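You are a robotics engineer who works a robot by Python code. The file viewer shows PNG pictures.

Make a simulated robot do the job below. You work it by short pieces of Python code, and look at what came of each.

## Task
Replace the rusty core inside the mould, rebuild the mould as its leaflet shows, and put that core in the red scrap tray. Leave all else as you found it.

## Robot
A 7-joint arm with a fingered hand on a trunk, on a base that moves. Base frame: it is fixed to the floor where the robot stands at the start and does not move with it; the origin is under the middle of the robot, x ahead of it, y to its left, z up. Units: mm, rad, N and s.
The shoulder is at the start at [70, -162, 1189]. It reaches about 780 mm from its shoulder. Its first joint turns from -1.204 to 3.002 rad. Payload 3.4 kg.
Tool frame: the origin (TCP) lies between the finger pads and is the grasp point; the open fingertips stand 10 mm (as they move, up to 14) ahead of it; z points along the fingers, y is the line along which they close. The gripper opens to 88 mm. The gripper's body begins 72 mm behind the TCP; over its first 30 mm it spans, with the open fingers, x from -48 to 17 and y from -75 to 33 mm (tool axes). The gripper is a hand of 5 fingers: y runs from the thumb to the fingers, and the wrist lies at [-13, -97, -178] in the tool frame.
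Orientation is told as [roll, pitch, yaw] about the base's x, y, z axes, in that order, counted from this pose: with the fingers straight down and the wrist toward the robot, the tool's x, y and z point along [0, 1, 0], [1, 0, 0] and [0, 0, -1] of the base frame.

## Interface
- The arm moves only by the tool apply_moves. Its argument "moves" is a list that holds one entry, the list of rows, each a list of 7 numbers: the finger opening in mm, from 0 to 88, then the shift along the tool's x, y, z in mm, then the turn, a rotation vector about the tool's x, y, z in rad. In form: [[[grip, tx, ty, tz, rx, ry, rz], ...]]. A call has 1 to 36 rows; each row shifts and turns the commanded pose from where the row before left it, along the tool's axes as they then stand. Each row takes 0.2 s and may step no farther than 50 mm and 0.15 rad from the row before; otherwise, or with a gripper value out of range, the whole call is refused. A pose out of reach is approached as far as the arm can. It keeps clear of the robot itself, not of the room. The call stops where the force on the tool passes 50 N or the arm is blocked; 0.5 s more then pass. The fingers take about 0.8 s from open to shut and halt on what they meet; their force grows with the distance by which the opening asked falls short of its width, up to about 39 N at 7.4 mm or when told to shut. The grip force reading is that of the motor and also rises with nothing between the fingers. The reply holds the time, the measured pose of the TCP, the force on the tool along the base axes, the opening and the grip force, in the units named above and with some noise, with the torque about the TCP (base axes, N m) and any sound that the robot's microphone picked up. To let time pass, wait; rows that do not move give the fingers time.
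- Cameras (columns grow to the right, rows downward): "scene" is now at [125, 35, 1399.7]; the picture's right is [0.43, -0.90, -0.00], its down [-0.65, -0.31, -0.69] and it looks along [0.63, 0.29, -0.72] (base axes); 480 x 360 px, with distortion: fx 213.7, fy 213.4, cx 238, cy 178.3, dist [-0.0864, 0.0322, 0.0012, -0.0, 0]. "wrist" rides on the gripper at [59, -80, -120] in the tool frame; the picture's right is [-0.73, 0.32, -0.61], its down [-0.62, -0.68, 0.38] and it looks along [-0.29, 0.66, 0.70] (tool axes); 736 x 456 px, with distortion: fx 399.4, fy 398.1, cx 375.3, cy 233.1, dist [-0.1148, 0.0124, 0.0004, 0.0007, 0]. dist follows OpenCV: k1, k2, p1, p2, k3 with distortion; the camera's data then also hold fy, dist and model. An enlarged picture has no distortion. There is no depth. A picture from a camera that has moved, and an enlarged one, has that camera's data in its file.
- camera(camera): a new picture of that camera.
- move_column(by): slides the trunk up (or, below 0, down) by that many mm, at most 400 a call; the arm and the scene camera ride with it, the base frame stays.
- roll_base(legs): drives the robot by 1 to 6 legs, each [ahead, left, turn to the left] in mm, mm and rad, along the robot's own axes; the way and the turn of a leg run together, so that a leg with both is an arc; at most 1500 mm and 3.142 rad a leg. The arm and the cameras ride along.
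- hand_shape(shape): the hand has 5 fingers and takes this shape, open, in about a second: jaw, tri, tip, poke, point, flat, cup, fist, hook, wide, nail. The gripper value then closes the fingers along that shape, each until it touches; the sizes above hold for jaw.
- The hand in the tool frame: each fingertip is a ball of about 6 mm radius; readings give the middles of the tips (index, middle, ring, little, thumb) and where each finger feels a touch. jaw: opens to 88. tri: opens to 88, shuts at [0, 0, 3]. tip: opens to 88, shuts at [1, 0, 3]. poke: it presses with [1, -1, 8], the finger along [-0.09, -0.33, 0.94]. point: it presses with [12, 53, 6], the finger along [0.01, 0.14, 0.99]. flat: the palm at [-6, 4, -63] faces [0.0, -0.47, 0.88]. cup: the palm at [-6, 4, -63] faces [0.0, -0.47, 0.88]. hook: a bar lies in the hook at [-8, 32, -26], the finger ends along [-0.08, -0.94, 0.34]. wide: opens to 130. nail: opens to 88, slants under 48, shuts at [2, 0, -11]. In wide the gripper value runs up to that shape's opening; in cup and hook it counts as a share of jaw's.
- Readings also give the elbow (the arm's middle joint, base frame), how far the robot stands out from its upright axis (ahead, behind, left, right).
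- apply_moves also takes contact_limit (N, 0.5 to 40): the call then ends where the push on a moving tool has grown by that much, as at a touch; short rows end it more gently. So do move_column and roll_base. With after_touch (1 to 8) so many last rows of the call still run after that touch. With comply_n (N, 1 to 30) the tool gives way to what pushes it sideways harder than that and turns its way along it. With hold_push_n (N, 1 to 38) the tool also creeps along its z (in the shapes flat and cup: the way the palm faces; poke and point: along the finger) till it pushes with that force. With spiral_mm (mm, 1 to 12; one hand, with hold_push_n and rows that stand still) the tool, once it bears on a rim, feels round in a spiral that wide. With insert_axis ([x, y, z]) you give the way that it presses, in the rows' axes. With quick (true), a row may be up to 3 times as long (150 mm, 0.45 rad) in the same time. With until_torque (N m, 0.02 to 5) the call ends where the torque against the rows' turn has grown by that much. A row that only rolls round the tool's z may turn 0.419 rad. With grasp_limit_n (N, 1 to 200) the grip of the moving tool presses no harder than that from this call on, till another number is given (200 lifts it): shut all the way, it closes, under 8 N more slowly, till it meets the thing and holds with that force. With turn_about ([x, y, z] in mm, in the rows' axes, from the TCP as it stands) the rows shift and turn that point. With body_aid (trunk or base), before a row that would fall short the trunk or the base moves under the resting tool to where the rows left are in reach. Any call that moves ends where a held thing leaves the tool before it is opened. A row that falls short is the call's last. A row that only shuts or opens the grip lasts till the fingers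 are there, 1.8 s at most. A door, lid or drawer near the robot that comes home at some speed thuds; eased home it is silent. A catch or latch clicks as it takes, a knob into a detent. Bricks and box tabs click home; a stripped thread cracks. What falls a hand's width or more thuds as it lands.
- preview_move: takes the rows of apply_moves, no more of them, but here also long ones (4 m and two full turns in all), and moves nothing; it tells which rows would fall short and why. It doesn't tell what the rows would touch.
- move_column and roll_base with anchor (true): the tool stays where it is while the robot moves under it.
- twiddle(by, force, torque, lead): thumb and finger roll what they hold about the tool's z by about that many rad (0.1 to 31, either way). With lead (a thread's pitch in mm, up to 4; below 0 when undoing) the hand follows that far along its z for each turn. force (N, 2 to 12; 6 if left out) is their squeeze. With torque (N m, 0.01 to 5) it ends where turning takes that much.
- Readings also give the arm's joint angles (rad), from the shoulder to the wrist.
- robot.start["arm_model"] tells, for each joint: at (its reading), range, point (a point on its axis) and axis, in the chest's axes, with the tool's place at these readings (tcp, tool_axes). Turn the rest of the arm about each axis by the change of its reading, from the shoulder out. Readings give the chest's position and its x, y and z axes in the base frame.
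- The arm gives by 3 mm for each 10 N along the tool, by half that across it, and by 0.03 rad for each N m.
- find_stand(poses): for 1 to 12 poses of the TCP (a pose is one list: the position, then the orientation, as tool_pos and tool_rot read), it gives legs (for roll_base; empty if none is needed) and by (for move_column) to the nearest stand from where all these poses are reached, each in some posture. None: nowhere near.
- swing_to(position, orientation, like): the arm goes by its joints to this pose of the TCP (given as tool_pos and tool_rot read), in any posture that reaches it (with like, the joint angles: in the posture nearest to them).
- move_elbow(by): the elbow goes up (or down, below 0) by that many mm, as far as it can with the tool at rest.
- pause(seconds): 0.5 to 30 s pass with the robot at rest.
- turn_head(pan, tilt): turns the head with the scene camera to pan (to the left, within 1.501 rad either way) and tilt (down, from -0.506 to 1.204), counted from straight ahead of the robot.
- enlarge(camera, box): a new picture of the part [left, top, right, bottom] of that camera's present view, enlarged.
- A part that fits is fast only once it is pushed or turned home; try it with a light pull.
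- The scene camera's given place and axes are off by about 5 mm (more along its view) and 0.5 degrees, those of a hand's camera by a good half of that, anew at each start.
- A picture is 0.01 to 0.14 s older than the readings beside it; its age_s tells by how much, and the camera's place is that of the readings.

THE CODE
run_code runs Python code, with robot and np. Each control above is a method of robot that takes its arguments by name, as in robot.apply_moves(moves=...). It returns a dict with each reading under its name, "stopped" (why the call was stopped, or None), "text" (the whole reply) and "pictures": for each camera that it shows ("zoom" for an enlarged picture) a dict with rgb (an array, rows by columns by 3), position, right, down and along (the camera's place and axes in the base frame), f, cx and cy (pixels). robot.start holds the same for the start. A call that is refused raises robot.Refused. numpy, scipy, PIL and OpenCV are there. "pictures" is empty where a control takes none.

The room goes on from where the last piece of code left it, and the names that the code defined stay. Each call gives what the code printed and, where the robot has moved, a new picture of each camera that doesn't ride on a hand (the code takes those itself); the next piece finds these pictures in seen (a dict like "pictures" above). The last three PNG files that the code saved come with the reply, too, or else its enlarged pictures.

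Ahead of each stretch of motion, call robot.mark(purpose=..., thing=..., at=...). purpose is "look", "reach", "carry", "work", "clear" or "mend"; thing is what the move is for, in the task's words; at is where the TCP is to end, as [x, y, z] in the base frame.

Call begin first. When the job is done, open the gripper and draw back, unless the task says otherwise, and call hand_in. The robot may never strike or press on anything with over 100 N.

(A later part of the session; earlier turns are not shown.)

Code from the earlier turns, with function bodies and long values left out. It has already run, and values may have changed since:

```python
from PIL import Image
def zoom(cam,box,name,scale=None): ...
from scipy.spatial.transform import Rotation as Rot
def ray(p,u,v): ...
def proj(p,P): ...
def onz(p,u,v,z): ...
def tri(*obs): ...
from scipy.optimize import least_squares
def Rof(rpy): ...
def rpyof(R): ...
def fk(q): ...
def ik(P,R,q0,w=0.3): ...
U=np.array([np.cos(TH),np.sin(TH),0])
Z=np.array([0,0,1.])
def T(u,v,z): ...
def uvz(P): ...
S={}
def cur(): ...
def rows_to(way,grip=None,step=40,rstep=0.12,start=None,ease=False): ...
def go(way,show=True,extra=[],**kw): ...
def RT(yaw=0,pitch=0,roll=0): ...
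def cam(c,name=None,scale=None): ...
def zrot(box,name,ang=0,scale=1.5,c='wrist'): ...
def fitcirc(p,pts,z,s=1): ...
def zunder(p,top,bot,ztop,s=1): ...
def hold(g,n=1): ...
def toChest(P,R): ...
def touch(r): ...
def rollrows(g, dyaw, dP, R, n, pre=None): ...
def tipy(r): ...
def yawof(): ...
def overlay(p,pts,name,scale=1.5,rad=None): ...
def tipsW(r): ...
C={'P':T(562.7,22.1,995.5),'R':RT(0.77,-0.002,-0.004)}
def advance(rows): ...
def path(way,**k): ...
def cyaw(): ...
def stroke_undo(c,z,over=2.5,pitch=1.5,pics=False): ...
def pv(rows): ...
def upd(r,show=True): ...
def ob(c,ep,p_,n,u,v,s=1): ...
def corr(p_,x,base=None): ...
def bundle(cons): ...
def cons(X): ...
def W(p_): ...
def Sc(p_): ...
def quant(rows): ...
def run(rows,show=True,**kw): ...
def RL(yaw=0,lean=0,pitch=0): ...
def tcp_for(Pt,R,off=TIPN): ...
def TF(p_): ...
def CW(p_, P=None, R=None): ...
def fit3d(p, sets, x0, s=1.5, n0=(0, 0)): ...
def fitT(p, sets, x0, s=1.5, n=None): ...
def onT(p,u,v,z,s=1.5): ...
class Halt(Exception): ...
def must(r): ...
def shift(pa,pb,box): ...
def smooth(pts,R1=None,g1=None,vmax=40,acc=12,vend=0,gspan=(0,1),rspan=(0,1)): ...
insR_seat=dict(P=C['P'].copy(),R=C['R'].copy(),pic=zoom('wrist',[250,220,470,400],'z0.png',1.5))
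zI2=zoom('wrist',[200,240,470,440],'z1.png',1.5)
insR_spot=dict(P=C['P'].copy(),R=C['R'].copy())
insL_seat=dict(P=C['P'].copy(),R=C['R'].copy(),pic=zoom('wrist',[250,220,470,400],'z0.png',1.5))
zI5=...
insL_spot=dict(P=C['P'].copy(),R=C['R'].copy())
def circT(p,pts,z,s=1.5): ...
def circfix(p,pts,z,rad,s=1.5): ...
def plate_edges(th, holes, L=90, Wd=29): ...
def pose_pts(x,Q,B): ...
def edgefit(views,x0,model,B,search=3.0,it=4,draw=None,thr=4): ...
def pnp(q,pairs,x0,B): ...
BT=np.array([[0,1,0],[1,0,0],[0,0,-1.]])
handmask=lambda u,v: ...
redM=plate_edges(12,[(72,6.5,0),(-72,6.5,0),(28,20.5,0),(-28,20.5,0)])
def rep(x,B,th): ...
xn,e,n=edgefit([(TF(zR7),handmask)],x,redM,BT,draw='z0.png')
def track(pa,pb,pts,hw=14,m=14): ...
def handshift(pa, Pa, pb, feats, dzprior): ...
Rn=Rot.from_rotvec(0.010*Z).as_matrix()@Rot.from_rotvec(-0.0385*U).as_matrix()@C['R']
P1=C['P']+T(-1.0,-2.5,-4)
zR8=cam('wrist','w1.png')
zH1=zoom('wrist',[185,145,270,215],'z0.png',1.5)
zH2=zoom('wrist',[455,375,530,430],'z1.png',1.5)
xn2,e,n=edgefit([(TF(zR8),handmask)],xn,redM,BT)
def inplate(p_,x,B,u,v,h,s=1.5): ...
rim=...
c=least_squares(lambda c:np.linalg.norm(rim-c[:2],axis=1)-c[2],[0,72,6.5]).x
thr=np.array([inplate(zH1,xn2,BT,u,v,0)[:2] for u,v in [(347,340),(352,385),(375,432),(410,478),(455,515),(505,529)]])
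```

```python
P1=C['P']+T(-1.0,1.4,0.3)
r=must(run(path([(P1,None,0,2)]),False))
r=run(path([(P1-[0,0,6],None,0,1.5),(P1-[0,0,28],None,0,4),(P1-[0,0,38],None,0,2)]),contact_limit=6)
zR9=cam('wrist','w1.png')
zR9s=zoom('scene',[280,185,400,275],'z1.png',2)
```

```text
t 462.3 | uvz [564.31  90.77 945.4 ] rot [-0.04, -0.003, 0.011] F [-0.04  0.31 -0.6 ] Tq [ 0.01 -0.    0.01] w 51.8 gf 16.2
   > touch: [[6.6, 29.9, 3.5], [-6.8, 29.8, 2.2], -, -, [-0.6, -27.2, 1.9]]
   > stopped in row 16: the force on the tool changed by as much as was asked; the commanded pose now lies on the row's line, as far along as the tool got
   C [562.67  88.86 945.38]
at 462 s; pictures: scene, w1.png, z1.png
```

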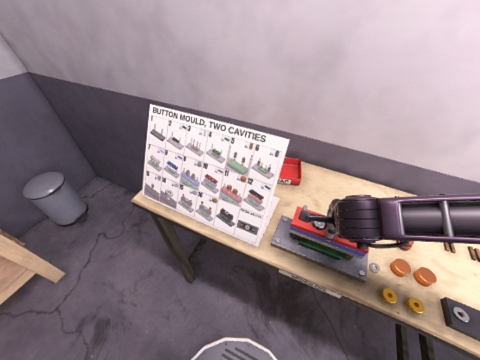

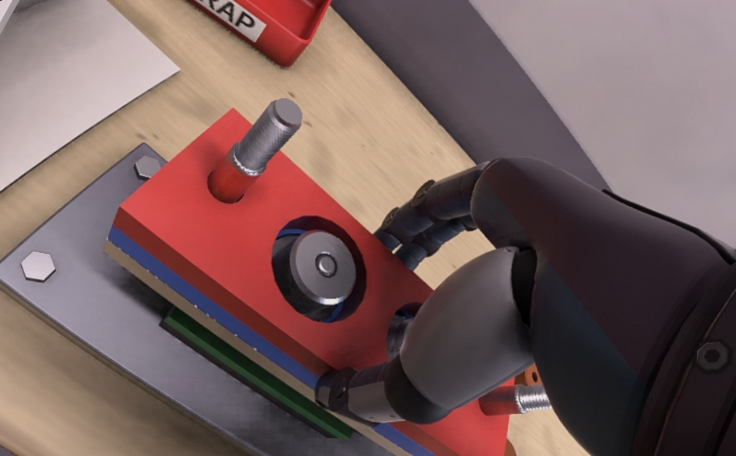

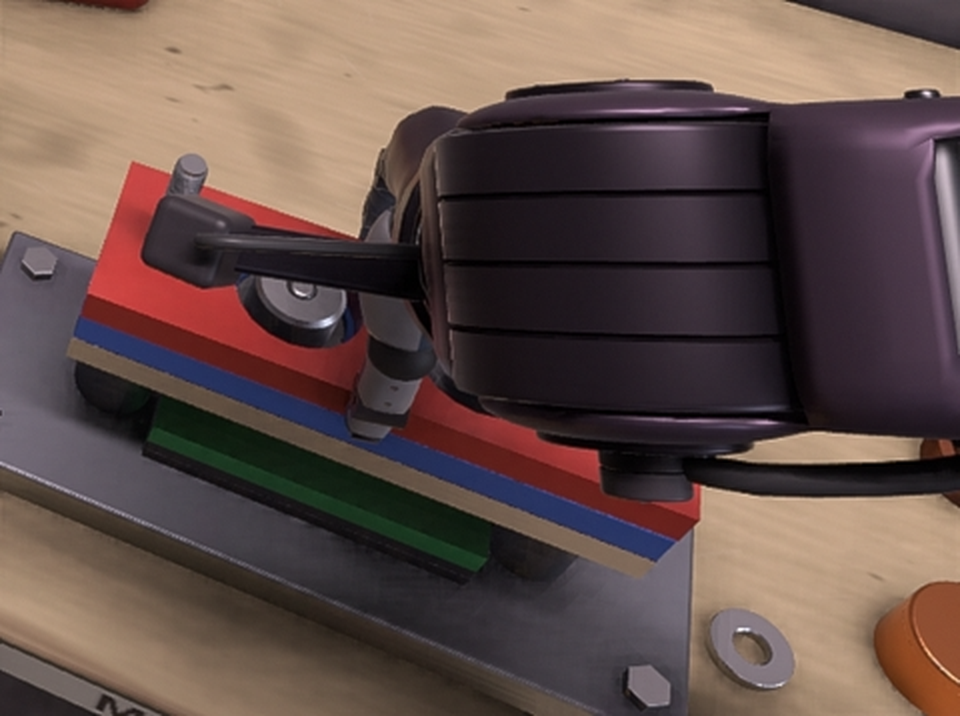

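```python
C['P']=C['P']+T(1.1,1.3,0)
r=must(run(path([(C['P']-[0,0,0.5],None,0)]),False))
robot.mark(purpose='clear',thing='red plate of the mould',at=T(564,80,1015).tolist())
r=must(run([[62,0,0,0,0,0,0],[74,0,0,0,0,0,0]],False))
r=must(run(smooth([C['P']+[0,0,35],T(567,70,1015),T(572,10,1022)],RT(0.1),vmax=35,acc=12,rspan=(0.3,1))))
r=upd(robot.hand_shape(shape='tip'),False);S['gcmd']=88
robot.mark(purpose='reach',thing='left orange insert of the mould',at=insL_spot['P'].tolist())
rows=smooth([T(580,-80,1005),T(589,-165,940),insL_spot['P']+[0,0,35],insL_spot['P']+[0,0,11]],insL_spot['R'],53,vmax=45,acc=12,gspan=(0,0.6),rspan=(0,0.7))
if pv(rows):
    r=must(run(rows+hold(53)))
    zJ0=zoom('wrist',[250,220,470,400],'z1.png',1.5)
    zJ0s=zoom('scene',[280,190,380,265],'z2.png',2)
```

```text
t 466.2 | uvz [ 571.14    9.59 1024.2 ] rot [-0.002, 0.004, 0.1] F [-1.39  0.16  0.  ] Tq [-0.03  0.01 -0.03] w 75.1 gf 0.1
   err [-0.82 -0.45  2.2 ] [-0.003, 0.003, 0.0]
every row is in reach
t 469.5 | uvz [ 587.67 -174.7   874.9 ] rot [0.0, 0.001, 0.301] F [-0.3   0.57 -0.3 ] Tq [-0.04  0.01  0.03] w 54.5 gf 0.0
   err [-2.37  0.29  0.18] [-0.001, 0.001, 0.001]
at 470 s; pictures: scene, z1.png, z2.png
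```

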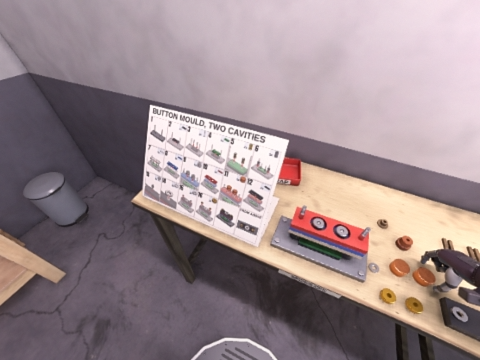

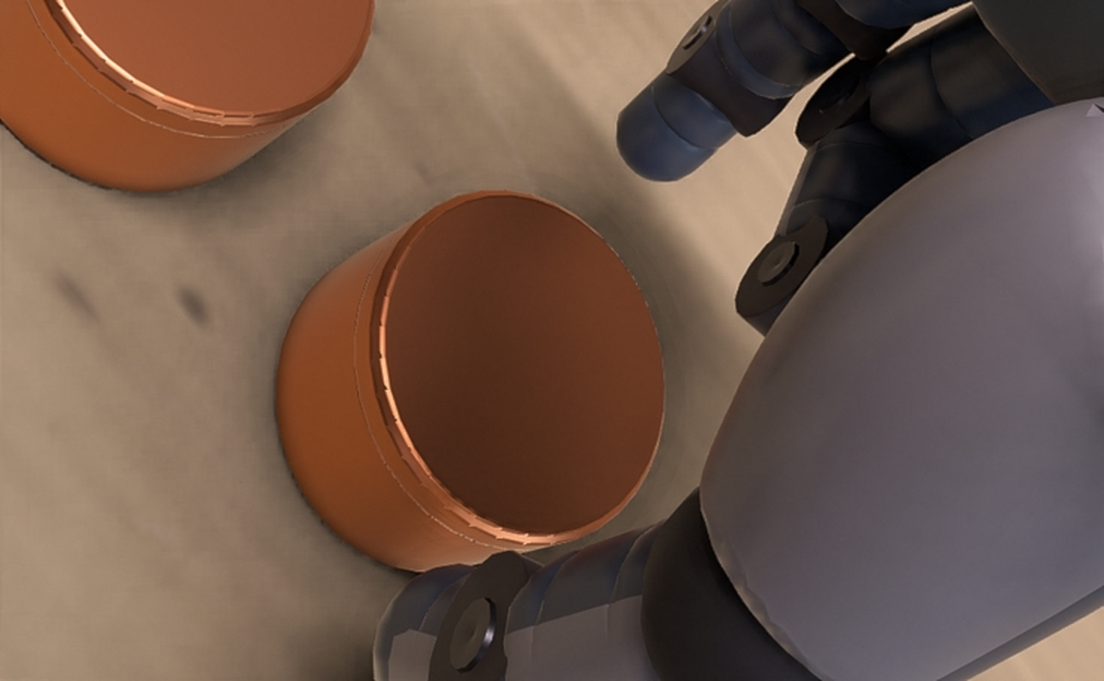

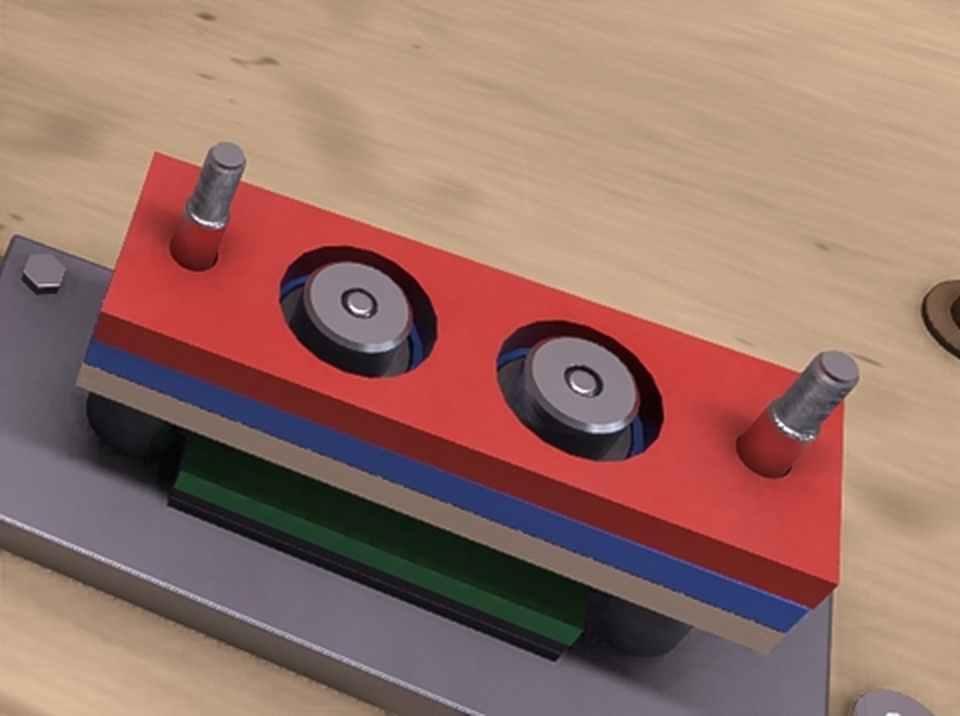

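```python
ipj=[(492,195),(438,212),(400,262),(386,345),(404,432),(458,505),(530,534),(605,513),(655,445),(664,375),(636,278),(566,212)]
x,e=fitT(zJ0,[(ipj,19.2,0)],(0,0,9),n=(0,0,-1));print(x,e)
for z in (10,11): print(z,circT(zJ0,ipj,z))
c=circT(zJ0,ipj,10.6)[0]
tg=C['P']+C['R']@np.array([c[0]-0.4,c[1]-0.5,10.4])
r=must(run(path([(tg,None,50,5.2)])+hold(0,3),grasp_limit_n=10));print(tipy(r))
C['P']=C['P']+T(-1.3,0.1,0.4)
robot.mark(purpose='carry',thing='left orange insert of the mould',at=insL_seat['P'].tolist())
Pa=insL_seat['P']+[0,0,30]
rows=smooth([C['P']+[0,0,35],T(587,-150,965),T(580,-60,1020),T(570,30,1027),Pa+T(0,-12,24),Pa],insL_seat['R'],vmax=40,acc=9)
if pv(rows):
    r=must(run(rows+hold(0)));print(r['joint angles'])
    zJ1=zoom('wrist',[200,240,470,440],'z1.png',1.5)
    Image.fromarray(zI5['rgb']).resize((1104,681),Image.LANCZOS).save('z0.png')
```

```text
[-0.92  2.69 12.2 ] 0.22
10 (array([0.12, 1.33]), np.float64(37.76))
11 (array([-0.35,  1.95]), np.float64(38.05))
t 472.2 | uvz [ 590.69 -175.37  864.2 ] rot [0.0, 0.0, 0.301] F [ 0.02  0.1  -0.1 ] Tq [0.04 0.01 0.  ] w 34.9 gf 9.9
   > mean force: [0.04, -0.17, 0.1]
   > touch: [[1.0, 18.4, 2.6], -, -, -, [0.2, -21.2, 1.4]]
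   err [-0.67 -0.17 -0.12] [-0.0, -0.0, 0.001]
(-2.0, 45.8)
every row is in reach
t 475.6 | uvz [567.2  116.79 988.8 ] rot [0.0, 0.001, 0.301] F [-0.36  0.27 -1.8 ] Tq [-0.01 -0.02  0.04] w 33.5 gf 9.6
   > touch: [[1.3, 17.9, 3.1], -, -, -, [0.4, -21.3, 2.4]]
   err [ 0.72 -0.62  0.74] [-0.001, 0.001, 0.001]
[1.836, 0.595, -1.944, 2.176, -2.194, 1.129, -1.648]
at 476 s; pictures: scene, z1.png, z0.png
```

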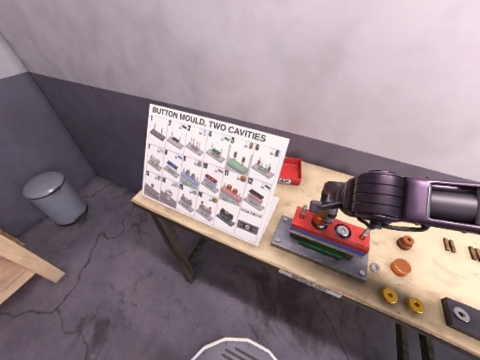

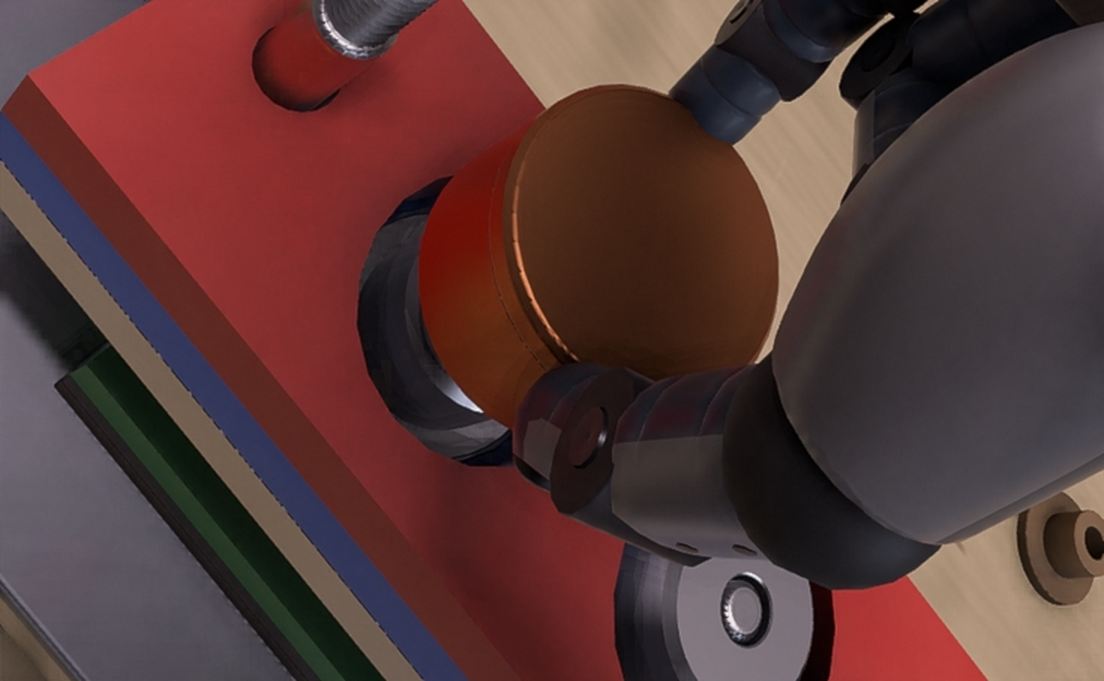

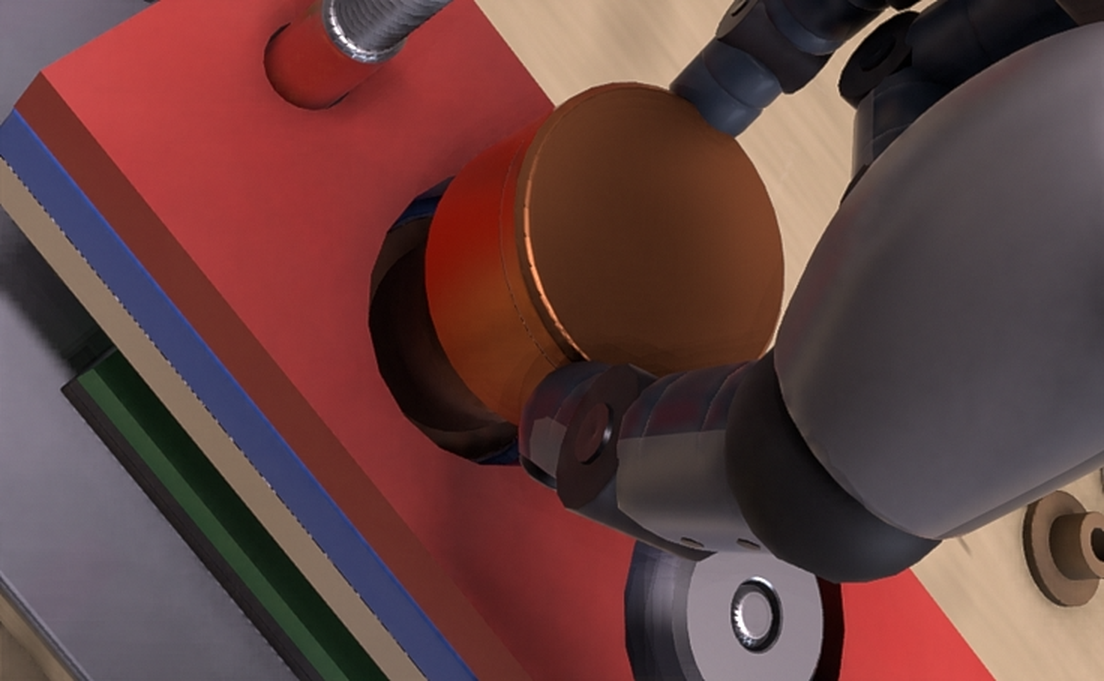

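```python
def relshift(pa,pb,box,z,dz=0):
    sh=shift(pa,pb,box);u,v=(box[0]+box[2])/2,(box[1]+box[3])/2
    return onT(pb,u+sh[0],v+sh[1],z+dz)-onT(pa,u,v,z),sh
a=relshift(zI5,zJ1,(415,200,470,380),20);b=relshift(zI5,zJ1,(510,90,620,330),0);c=relshift(zI5,zJ1,(350,230,400,400),40.5);d=relshift(zI5,zJ1,(240,10,330,120),40.5)
for q in(a,b,c,d): print(q)
```

```text
(array([ 0.66, -0.87,  0.  ]), (-7.5, 3.0, 0.62))
(array([ 1.08, -1.09,  0.  ]), (-10.875, 2.25, 0.96))
(array([ 1.16, -1.16,  0.  ]), (-11.25, 2.625, 0.97))
(array([ 1.11, -1.28,  0.  ]), (-11.625, 1.875, 0.96))
at 476 s; pictures: none, as the robot has not moved
```

```python
P1=C['P']+C['R']@np.array([0.4,-0.2,3])
r=run(path([(P1,None,0,3),(P1-[0,0,31],None,0,2.5)]),contact_limit=4)
print(uvz(insL_seat['P']))
zJ2=zoom('wrist',[250,220,470,400],'z1.png',1.5)
```

```text
t 478.2 | uvz [567.2  116.79 968.9 ] rot [0.0, 0.0, 0.301] F [ 0.2  -2.68  0.8 ] Tq [-0.02  0.    0.01] w 33.2 gf 9.9
   > touch: [[0.0, 18.0, 2.6], -, -, -, [-0.2, -21.0, 1.6]]
   > stopped in row 11: the force on the tool changed by as much as was asked; the commanded pose now lies on the row's line, as far along as the tool got
   C [566.17 117.74 968.9 ]
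[566.46 117.42 958.02]
at 478 s; pictures: scene, z1.png
```

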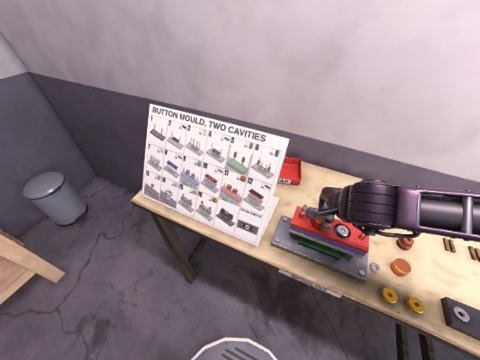

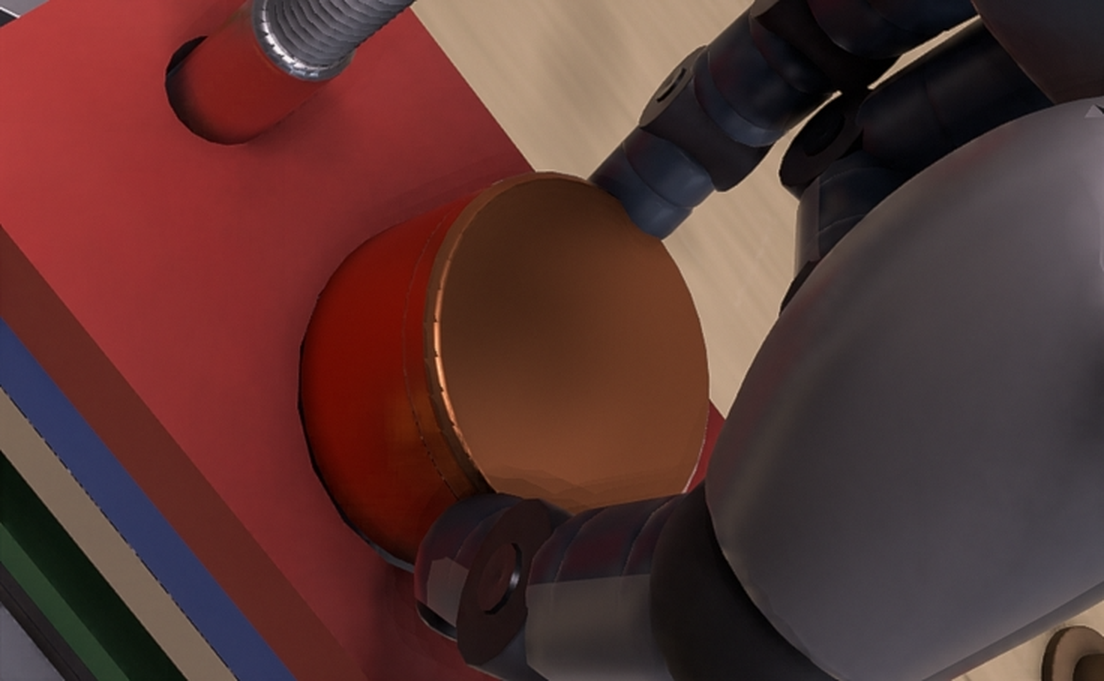

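```python
zJ3=zoom('wrist',[290,250,410,350],'z1.png',1.5)
zJ3s=zoom('scene',[295,200,345,238],'z2.png',2)
ipk=[(545,178),(495,190),(458,240),(442,320),(452,405),(478,470),(690,470),(708,385),(695,295),(662,240),(590,184)]
print(fitT(zJ2,[(ipk,19.0,0)],(0,0,0)))
ipl=[(620,87),(568,98),(532,143),(519,212),(535,285),(570,348),(765,335),(777,270),(765,195),(740,150),(665,93)]
print(fitT(zJ1,[(ipl,19.0,0)],(0,0,0)))
print(fitT(insL_seat['pic'],[([(545,173),(490,185),(448,235),(431,320),(445,415),(482,485),(705,465),(719,385),(703,285),(660,225),(595,180)],19.0,0)],(0,0,0)))
```

```text
(array([-0.55, -0.18,  0.4 , -0.11, -0.01]), 0.276)
(array([ 1.41, -0.17,  0.39,  0.03,  0.02]), 0.231)
(array([ 1.31, -2.31, -3.23, -0.04, -0.02]), 0.277)
at 478 s; pictures: z1.png, z2.png
```

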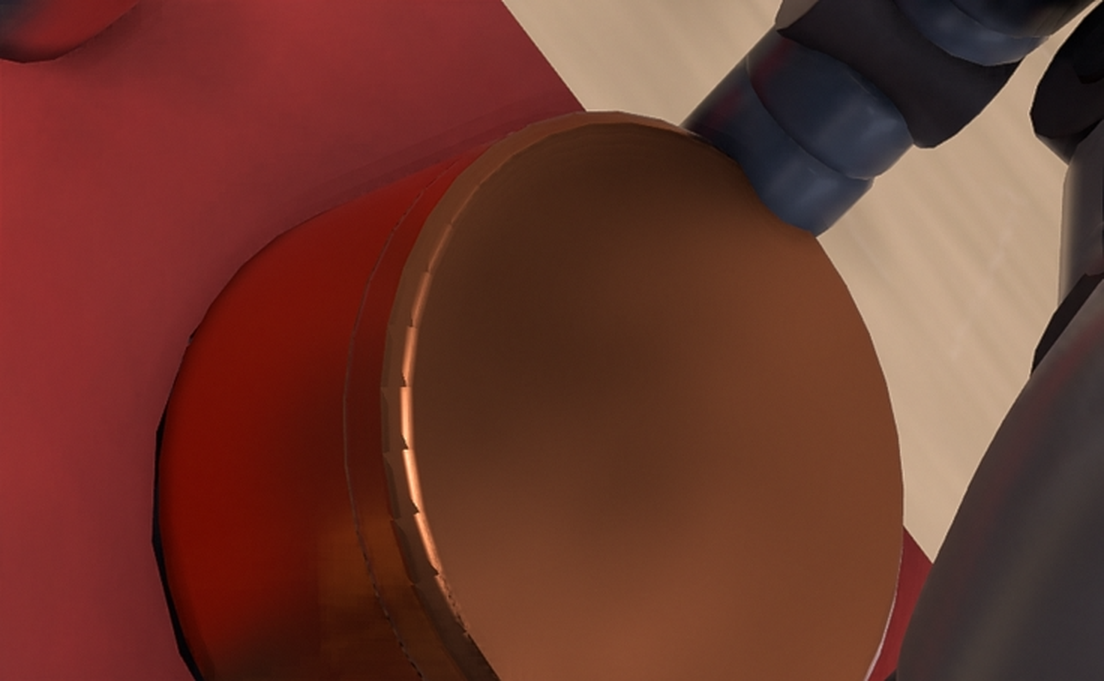

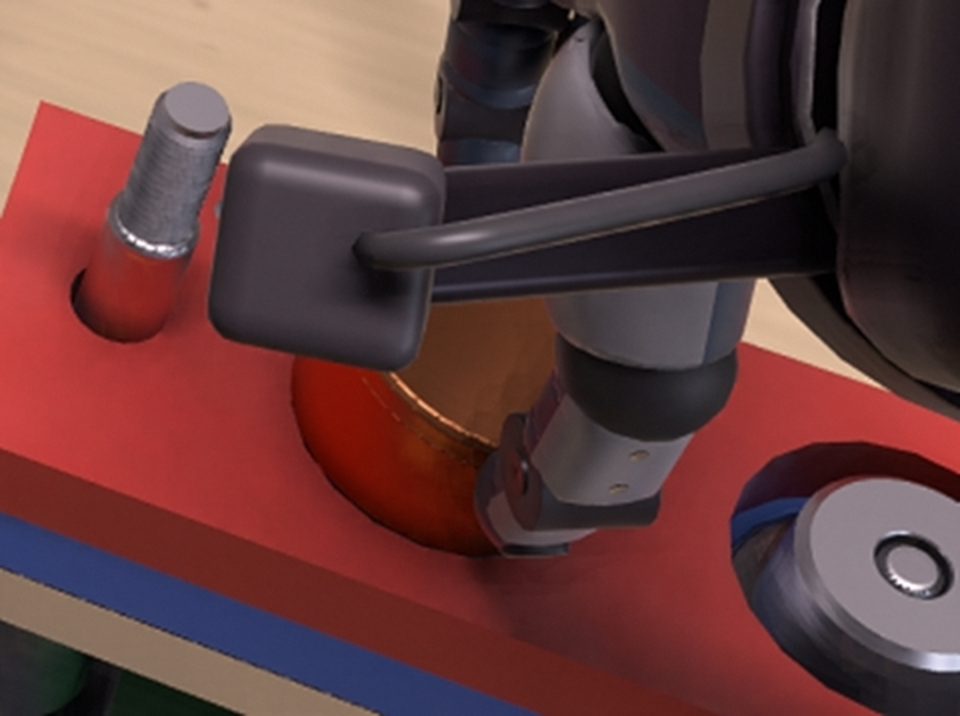

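```python
robot.mark(purpose='mend',thing='left orange insert of the mould',at=insL_seat['P'].tolist())
B0=np.array([1.2,-0.5,22.5])
Pb=C['P']+C['R']@B0
Rn=C['R']@Rot.from_rotvec([0,-0.12,0]).as_matrix()
print(Rn@np.array([-0.12,0,-1]))
Pn=Pb+[0,0,3.0]-0.8*(C['R'][:,0])-Rn@B0
r=must(run(path([(C['P']+[0,0,2.5],None,0,3),(Pn,Rn,0,3)],rstep=0.06)+hold(0)))
zJ4=zoom('wrist',[250,220,470,400],'z1.png',1.5)
zJ4s=zoom('scene',[295,200,345,238],'z2.png',2)
```

```text
[0.   0.   1.01]
t 479.2 | uvz [566.59 118.43 972.8 ] rot [-0.122, 0.002, 0.303] F [-0.92 -1.66  1.3 ] Tq [-0.01 -0.01 -0.01] w 33.2 gf 9.7
   > touch: [[0.6, 18.6, 3.1], -, -, -, [-0.9, -20.9, 1.8]]
   err [ 0.99 -1.14  0.95] [-0.003, 0.001, 0.003]
at 479 s; pictures: scene, z1.png, z2.png
```

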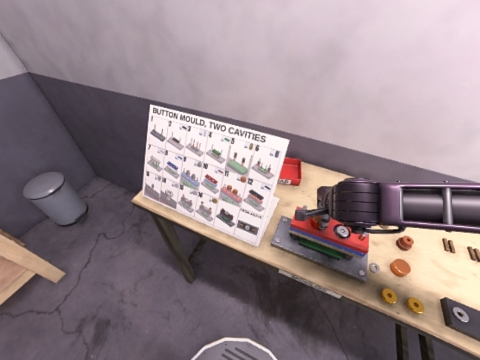

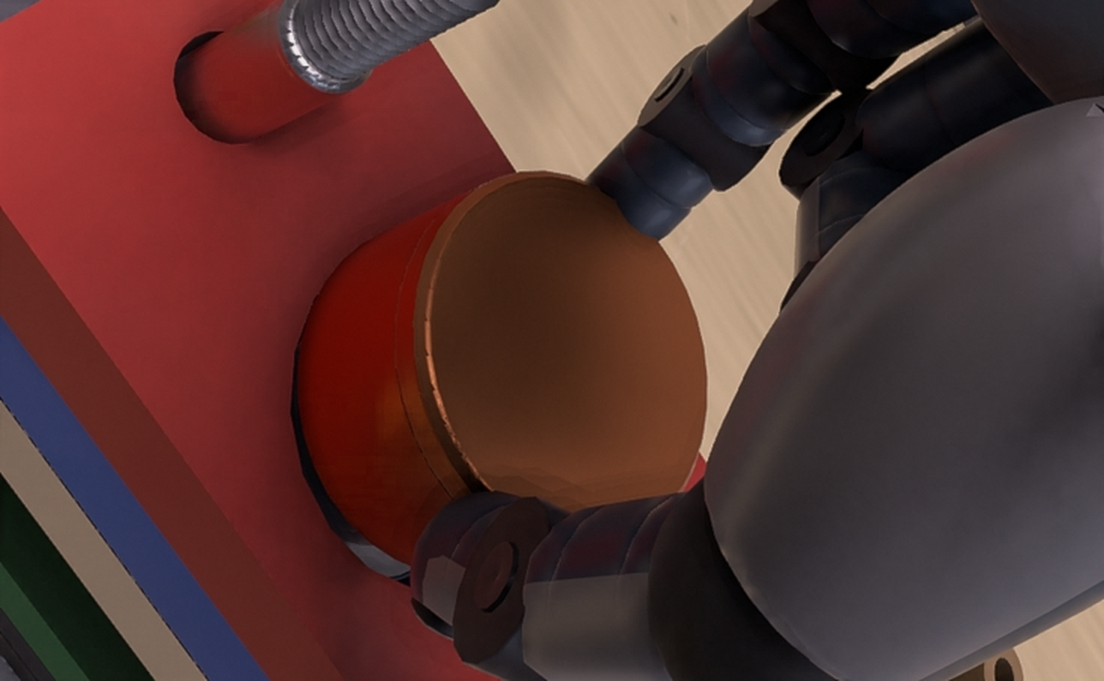

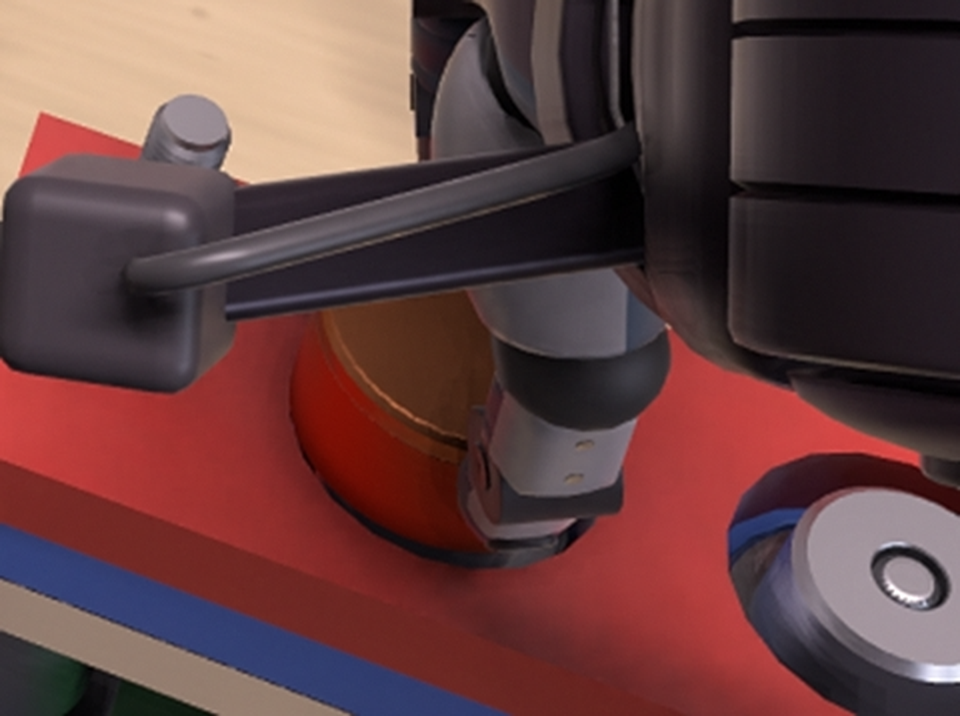

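```python
r=upd(robot.pause(seconds=0.8));print(uvz(r['mean force']))
zJ5=zoom('wrist',[290,270,390,385],'z1.png',1.5)
ipm=[(540,177),(490,190),(450,238),(432,320),(443,405),(475,475),(688,472),(706,385),(693,295),(660,242),(588,184)]
print(fitT(zJ4,[(ipm,19.0,0)],(0,0,0)),C['R'].T@Z)
```

```text
t 480.0 | uvz [566.82 117.98 972.7 ] rot [-0.122, 0.002, 0.303] F [-0.08 -2.02  0.7 ] Tq [0.02 0.05 0.03] w 33.2 gf 9.8
   > mean force: [0.08, -1.04, 0.5]
   > touch: [[1.6, 17.6, 3.2], -, -, -, [0.2, -20.2, 1.8]]
[-0.11 -1.04  0.5 ]
(array([ 0.16, -0.71,  0.16, -0.08, -0.01]), 0.219) [-0.12 -0.   -0.99]
at 480 s; pictures: scene, z1.png
```

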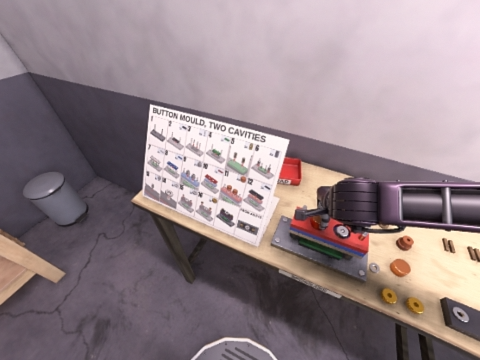

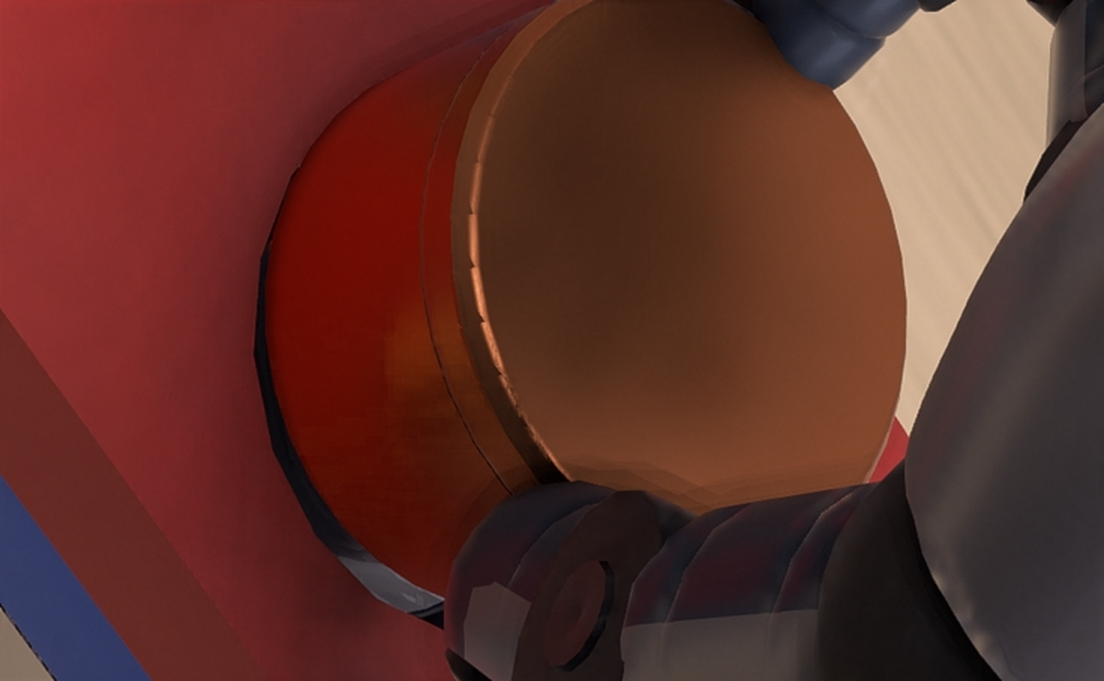

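```python
holeR=[(298,170),(283,200),(262,262),(255,352),(272,445),(315,535),(375,595),(440,627)]
insB=[(420,60),(345,108),(300,170),(272,240),(266,320),(282,410),(320,495),(375,560),(440,598)]
q=CW(zJ5);zt=947.3+0.9
def cfix(q,pts,z,rad,s=1.5):
    Q=np.array([uvz(onz(q,(u-(s-1)/2)/s,(v-(s-1)/2)/s,z))[:2] for u,v in pts]);r_=least_squares(lambda c:np.linalg.norm(Q-c,axis=1)-rad,Q.mean(0)+[10,-10]);return r_.x,round(float(np.std(r_.fun)),2)
print('hole',cfix(q,holeR,zt,20.4))
for g in (0,0.7,1.5): print('insert bottom',g,cfix(q,insB,zt+g,19.9))
for h in (971,972,973): print('top',h,cfix(CW(zJ4),ipm,h,19.0))
q=Sc(zJ4s)
print('scene hole',cfix(q,[(291,415),(305,460),(340,508),(400,550),(480,568),(545,560),(580,535)],949.3,20.4,2))
for g in (0,0.7,1.5): print('scene insert',g,cfix(q,[(297,360),(291,400),(305,450),(345,500),(400,535),(470,552)],949.3+g,19.9,2))
```

```text
hole (array([563.59, 117.91]), 0.07)
insert bottom 0 (array([564.88, 118.82]), 0.11)
insert bottom 0.7 (array([564.48, 119.  ]), 0.1)
insert bottom 1.5 (array([564.02, 119.2 ]), 0.09)
top 971 (array([565.53, 119.18]), 0.35)
top 972 (array([564.62, 119.53]), 0.32)
top 973 (array([563.7 , 119.88]), 0.3)
scene hole (array([565.36, 118.44]), 0.15)
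scene insert 0 (array([566.92, 119.13]), 0.14)
scene insert 0.7 (array([566.42, 119.19]), 0.15)
scene insert 1.5 (array([565.85, 119.27]), 0.16)
at 480 s; pictures: none, as the robot has not moved
```

```python
P1=C['P']+T(-0.9,-1.3,0.3)
r=must(run(path([(P1,None,0,1)]),False))
r=run(path([(P1-[0,0,4],None,0,1.4),(P1-[0,0,16],None,0,2)]),contact_limit=4)
zJ6=zoom('wrist',[250,220,470,400],'z1.png',1.5)
```

```text
t 483.3 | uvz [567.09 116.2  960.7 ] rot [-0.122, 0.0, 0.303] F [-1.09 -0.4  -0.3 ] Tq [ 0.    0.02 -0.01] w 33.0 gf 9.8
   > touch: [[0.9, 19.0, 3.0], -, -, -, [-0.8, -21.4, 1.9]]
   > stopped in row 9: the force on the tool changed by as much as was asked; the commanded pose now lies on the row's line, as far along as the tool got
   C [564.75 118.27 960.64]
at 483 s; pictures: scene, z1.png
```

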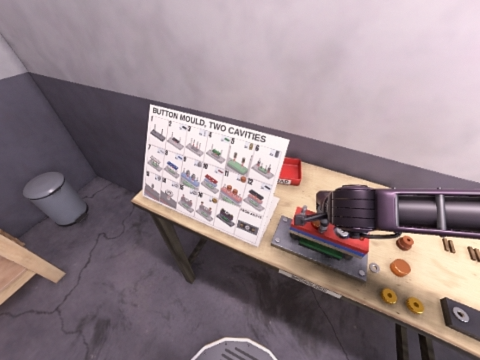

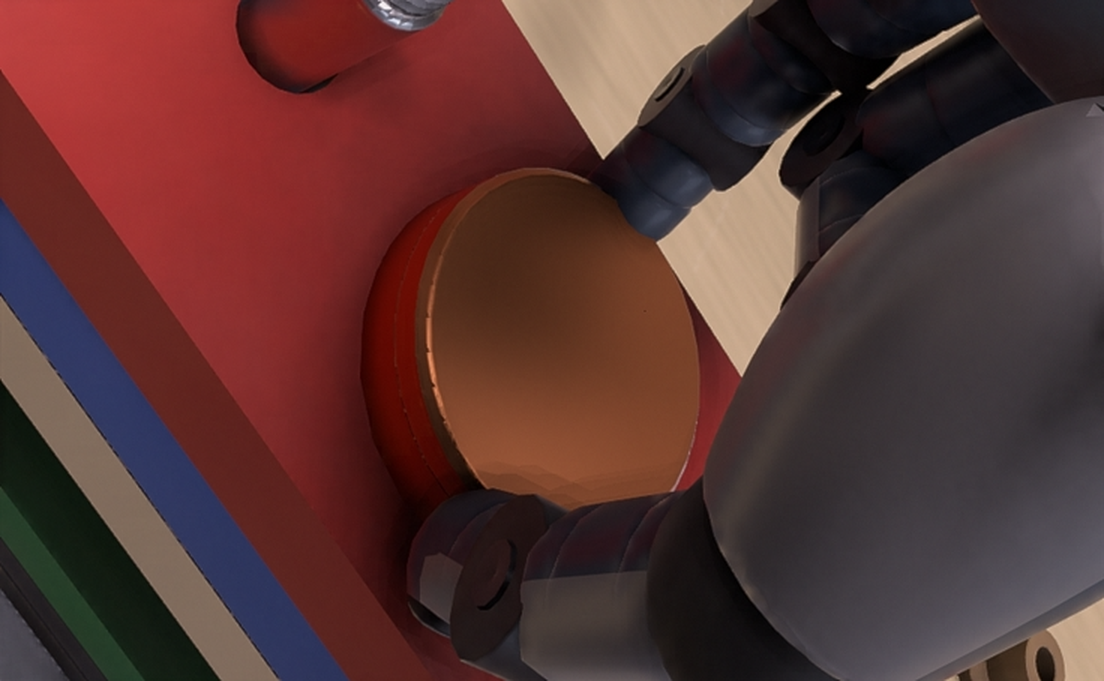

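```python
C['P']=C['P']+T(1.4,-1.5,0)
robot.mark(purpose='work',thing='left orange insert of the mould',at=(C['P']-[0,0,1.5]).tolist())
r=must(run(path([(C['P']-[0,0,1.6],None,0,1)])+hold(0,2)))
robot.mark(purpose='clear',thing='left orange insert of the mould',at=(C['P']+[0,0,40]).tolist())
r=must(run([[52,0,0,-0.8,0,0,0]],False))
robot.mark(purpose='reach',thing='right orange insert of the mould',at=insR_spot['P'].tolist())
rows=smooth([C['P']+[0,0,30],T(568,95,1012),T(574,-10,1022),T(586,-105,960),insR_spot['P']+[0,0,40],insR_spot['P']+[0,0,11]],insR_spot['R'],53,vmax=45,acc=12,rspan=(0.1,0.6))
if pv(rows):
    r=must(run(rows+hold(53)))
    zK0=zoom('wrist',[250,220,470,400],'z1.png',1.5)
    zK0s=zoom('scene',[280,190,380,265],'z2.png',2)
```

```text
t 484.2 | uvz [566.75 116.57 960.2 ] rot [-0.121, -0.003, 0.301] F [-0.59 -1.52  2.2 ] Tq [ 0.03 -0.04  0.02] w 33.0 gf 9.6
   > mean force: [0.37, -1.66, 2.24]
   > touch: [[2.2, 18.4, 4.9], -, -, -, [-0.7, -19.9, 1.2]]
   err [ 0.6  -0.21  1.17] [0.0, -0.003, 0.001]
every row is in reach
t 488.8 | uvz [ 588.68 -117.69  873.  ] rot [0.003, 0.001, 0.301] F [-0.73  0.44  0.2 ] Tq [-0.02 -0.02 -0.03] w 54.1 gf 0.0
   err [-1.41  2.29 -1.94] [0.002, 0.002, 0.001]
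at 489 s; pictures: scene, z1.png, z2.png
```

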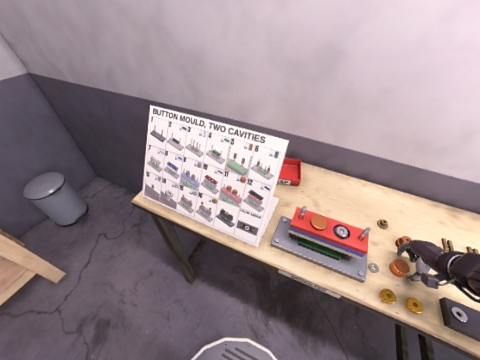

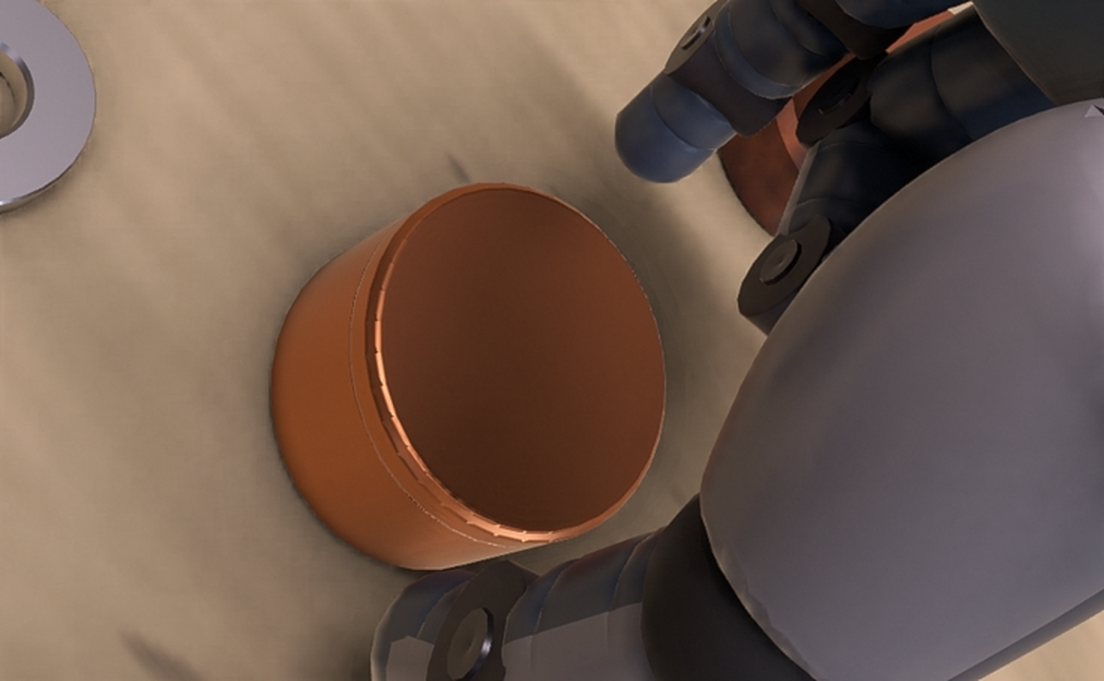

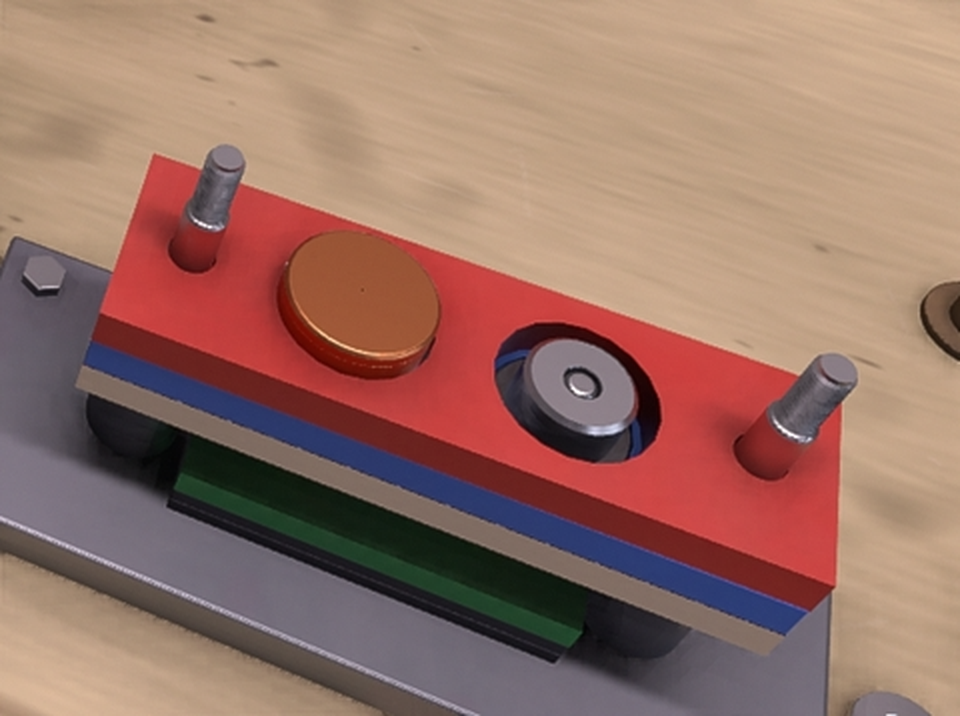

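```python
ipn=[(488,188),(434,205),(396,255),(382,340),(400,428),(455,502),(530,531),(605,510),(656,442),(665,370),(636,272),(565,205)]
x,e=fitT(zK0,[(ipn,19.2,0)],(0,0,9),n=(0,0,-1));print(x,e)
c=circT(zK0,ipn,9.3)[0];print(c)
C['P']=C['P']+T(-1.0,1.5,-1.2)
tg=C['P']+C['R']@np.array([c[0]-0.4,c[1]+0.2,9.7])
r=must(run(path([(tg,None,50,5.2)])+hold(0,3),grasp_limit_n=10));print(tipy(r))
robot.mark(purpose='carry',thing='right orange insert of the mould',at=insR_seat['P'].tolist())
Pa=insR_seat['P']+[0,0,29]
rows=smooth([C['P']+[0,0,35],T(587,-100,965),T(578,-40,1020),T(568,25,1027),Pa+T(0,-4,22),Pa],insR_seat['R'],vmax=40,acc=9)
if pv(rows):
    r=must(run(rows+hold(0)));print(r['joint angles'])
    zK1=zoom('wrist',[200,240,470,440],'z1.png',1.5)
    Image.fromarray(zI2['rgb']).resize((1104,681),Image.LANCZOS).save('z0.png')
```

```text
[0.56 1.7  9.92] 0.22
[0.85 1.32]
t 491.1 | uvz [ 590.6  -119.38  863.3 ] rot [0.003, 0.001, 0.299] F [ 0.32 -0.47 -0.6 ] Tq [ 0.04  0.   -0.04] w 33.6 gf 10.0
   > mean force: [-0.08, 0.01, 0.03]
   > touch: [[-0.2, 17.3, 2.6], -, -, -, [-0.2, -21.3, 1.9]]
   err [ 0.23 -1.82 -0.74] [0.002, 0.002, -0.001]
(-1.5500000000000007, 46.9)
every row is in reach
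t 494.3 | uvz [565.28  60.36 985.  ] rot [0.003, 0.001, 0.299] F [-0.18 -1.49 -0.2 ] Tq [-0.03  0.03 -0.03] w 33.3 gf 10.2
   > touch: [[0.1, 18.7, 2.5], -, -, -, [-0.6, -21.1, 2.3]]
   err [ 0.25 -0.38 -0.53] [0.002, 0.002, -0.001]
[1.848, 0.789, -1.988, 2.232, -2.21, 1.065, -1.766]
at 494 s; pictures: scene, z1.png, z0.png
```

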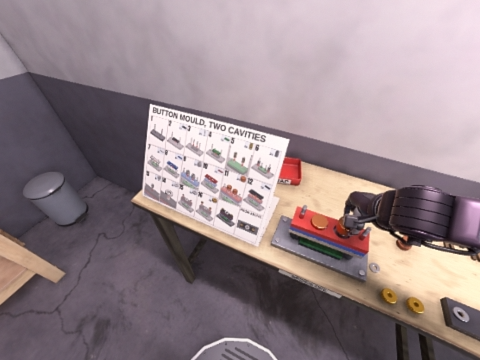

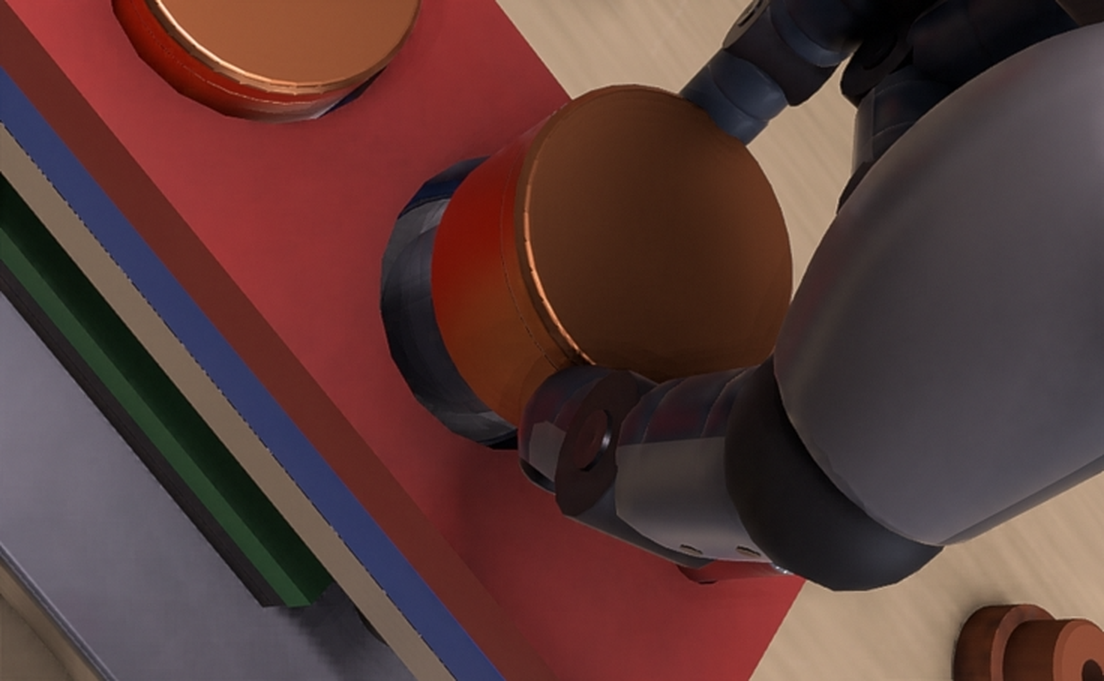

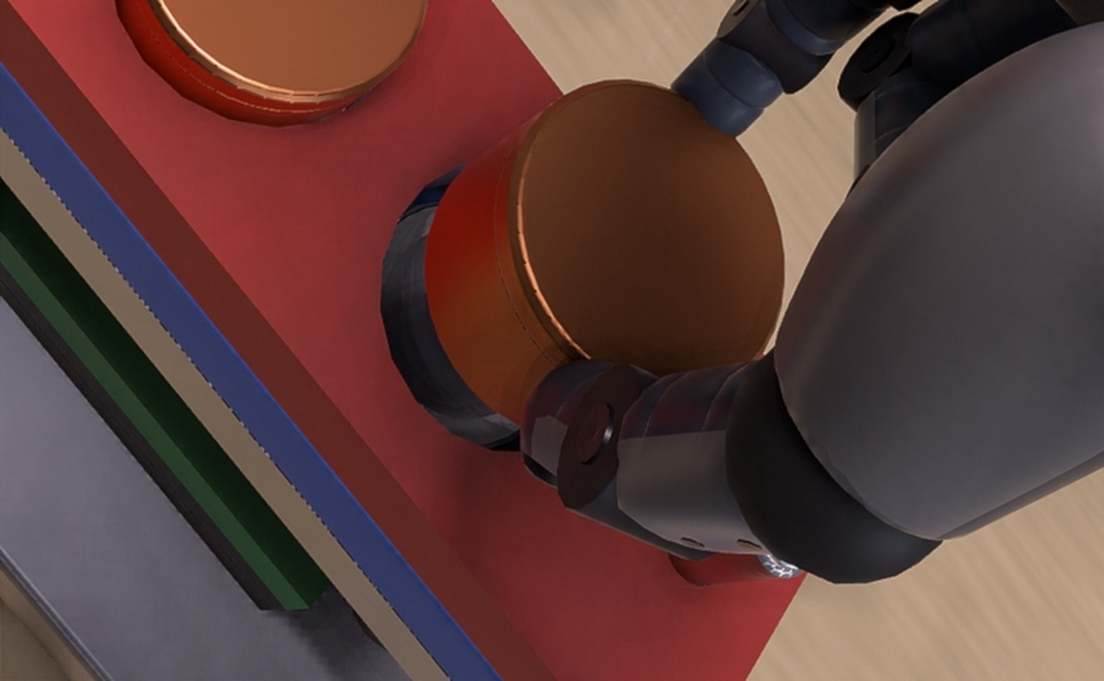

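```python
P1=C['P']+C['R']@np.array([0.7,0,13.3])
r=must(run(path([(P1,None,0,4.5)])+hold(0,2)))
zK2=zoom('wrist',[285,255,400,385],'z1.png',1.5)
zK2s=zoom('scene',[318,208,368,246],'z2.png',2)
```

```text
t 495.4 | uvz [566.71  62.02 971.8 ] rot [0.003, 0.001, 0.299] F [ 1.06  0.21 -0.8 ] Tq [0.01 0.02 0.01] w 32.5 gf 10.2
   > mean force: [-0.16, -0.48, -1.51]
   > touch: [[-1.1, 19.4, 3.4], -, -, -, [-0.4, -20.7, 1.6]]
   err [ 1.89  0.61 -0.43] [0.002, 0.002, -0.001]
at 495 s; pictures: scene, z1.png, z2.png
```

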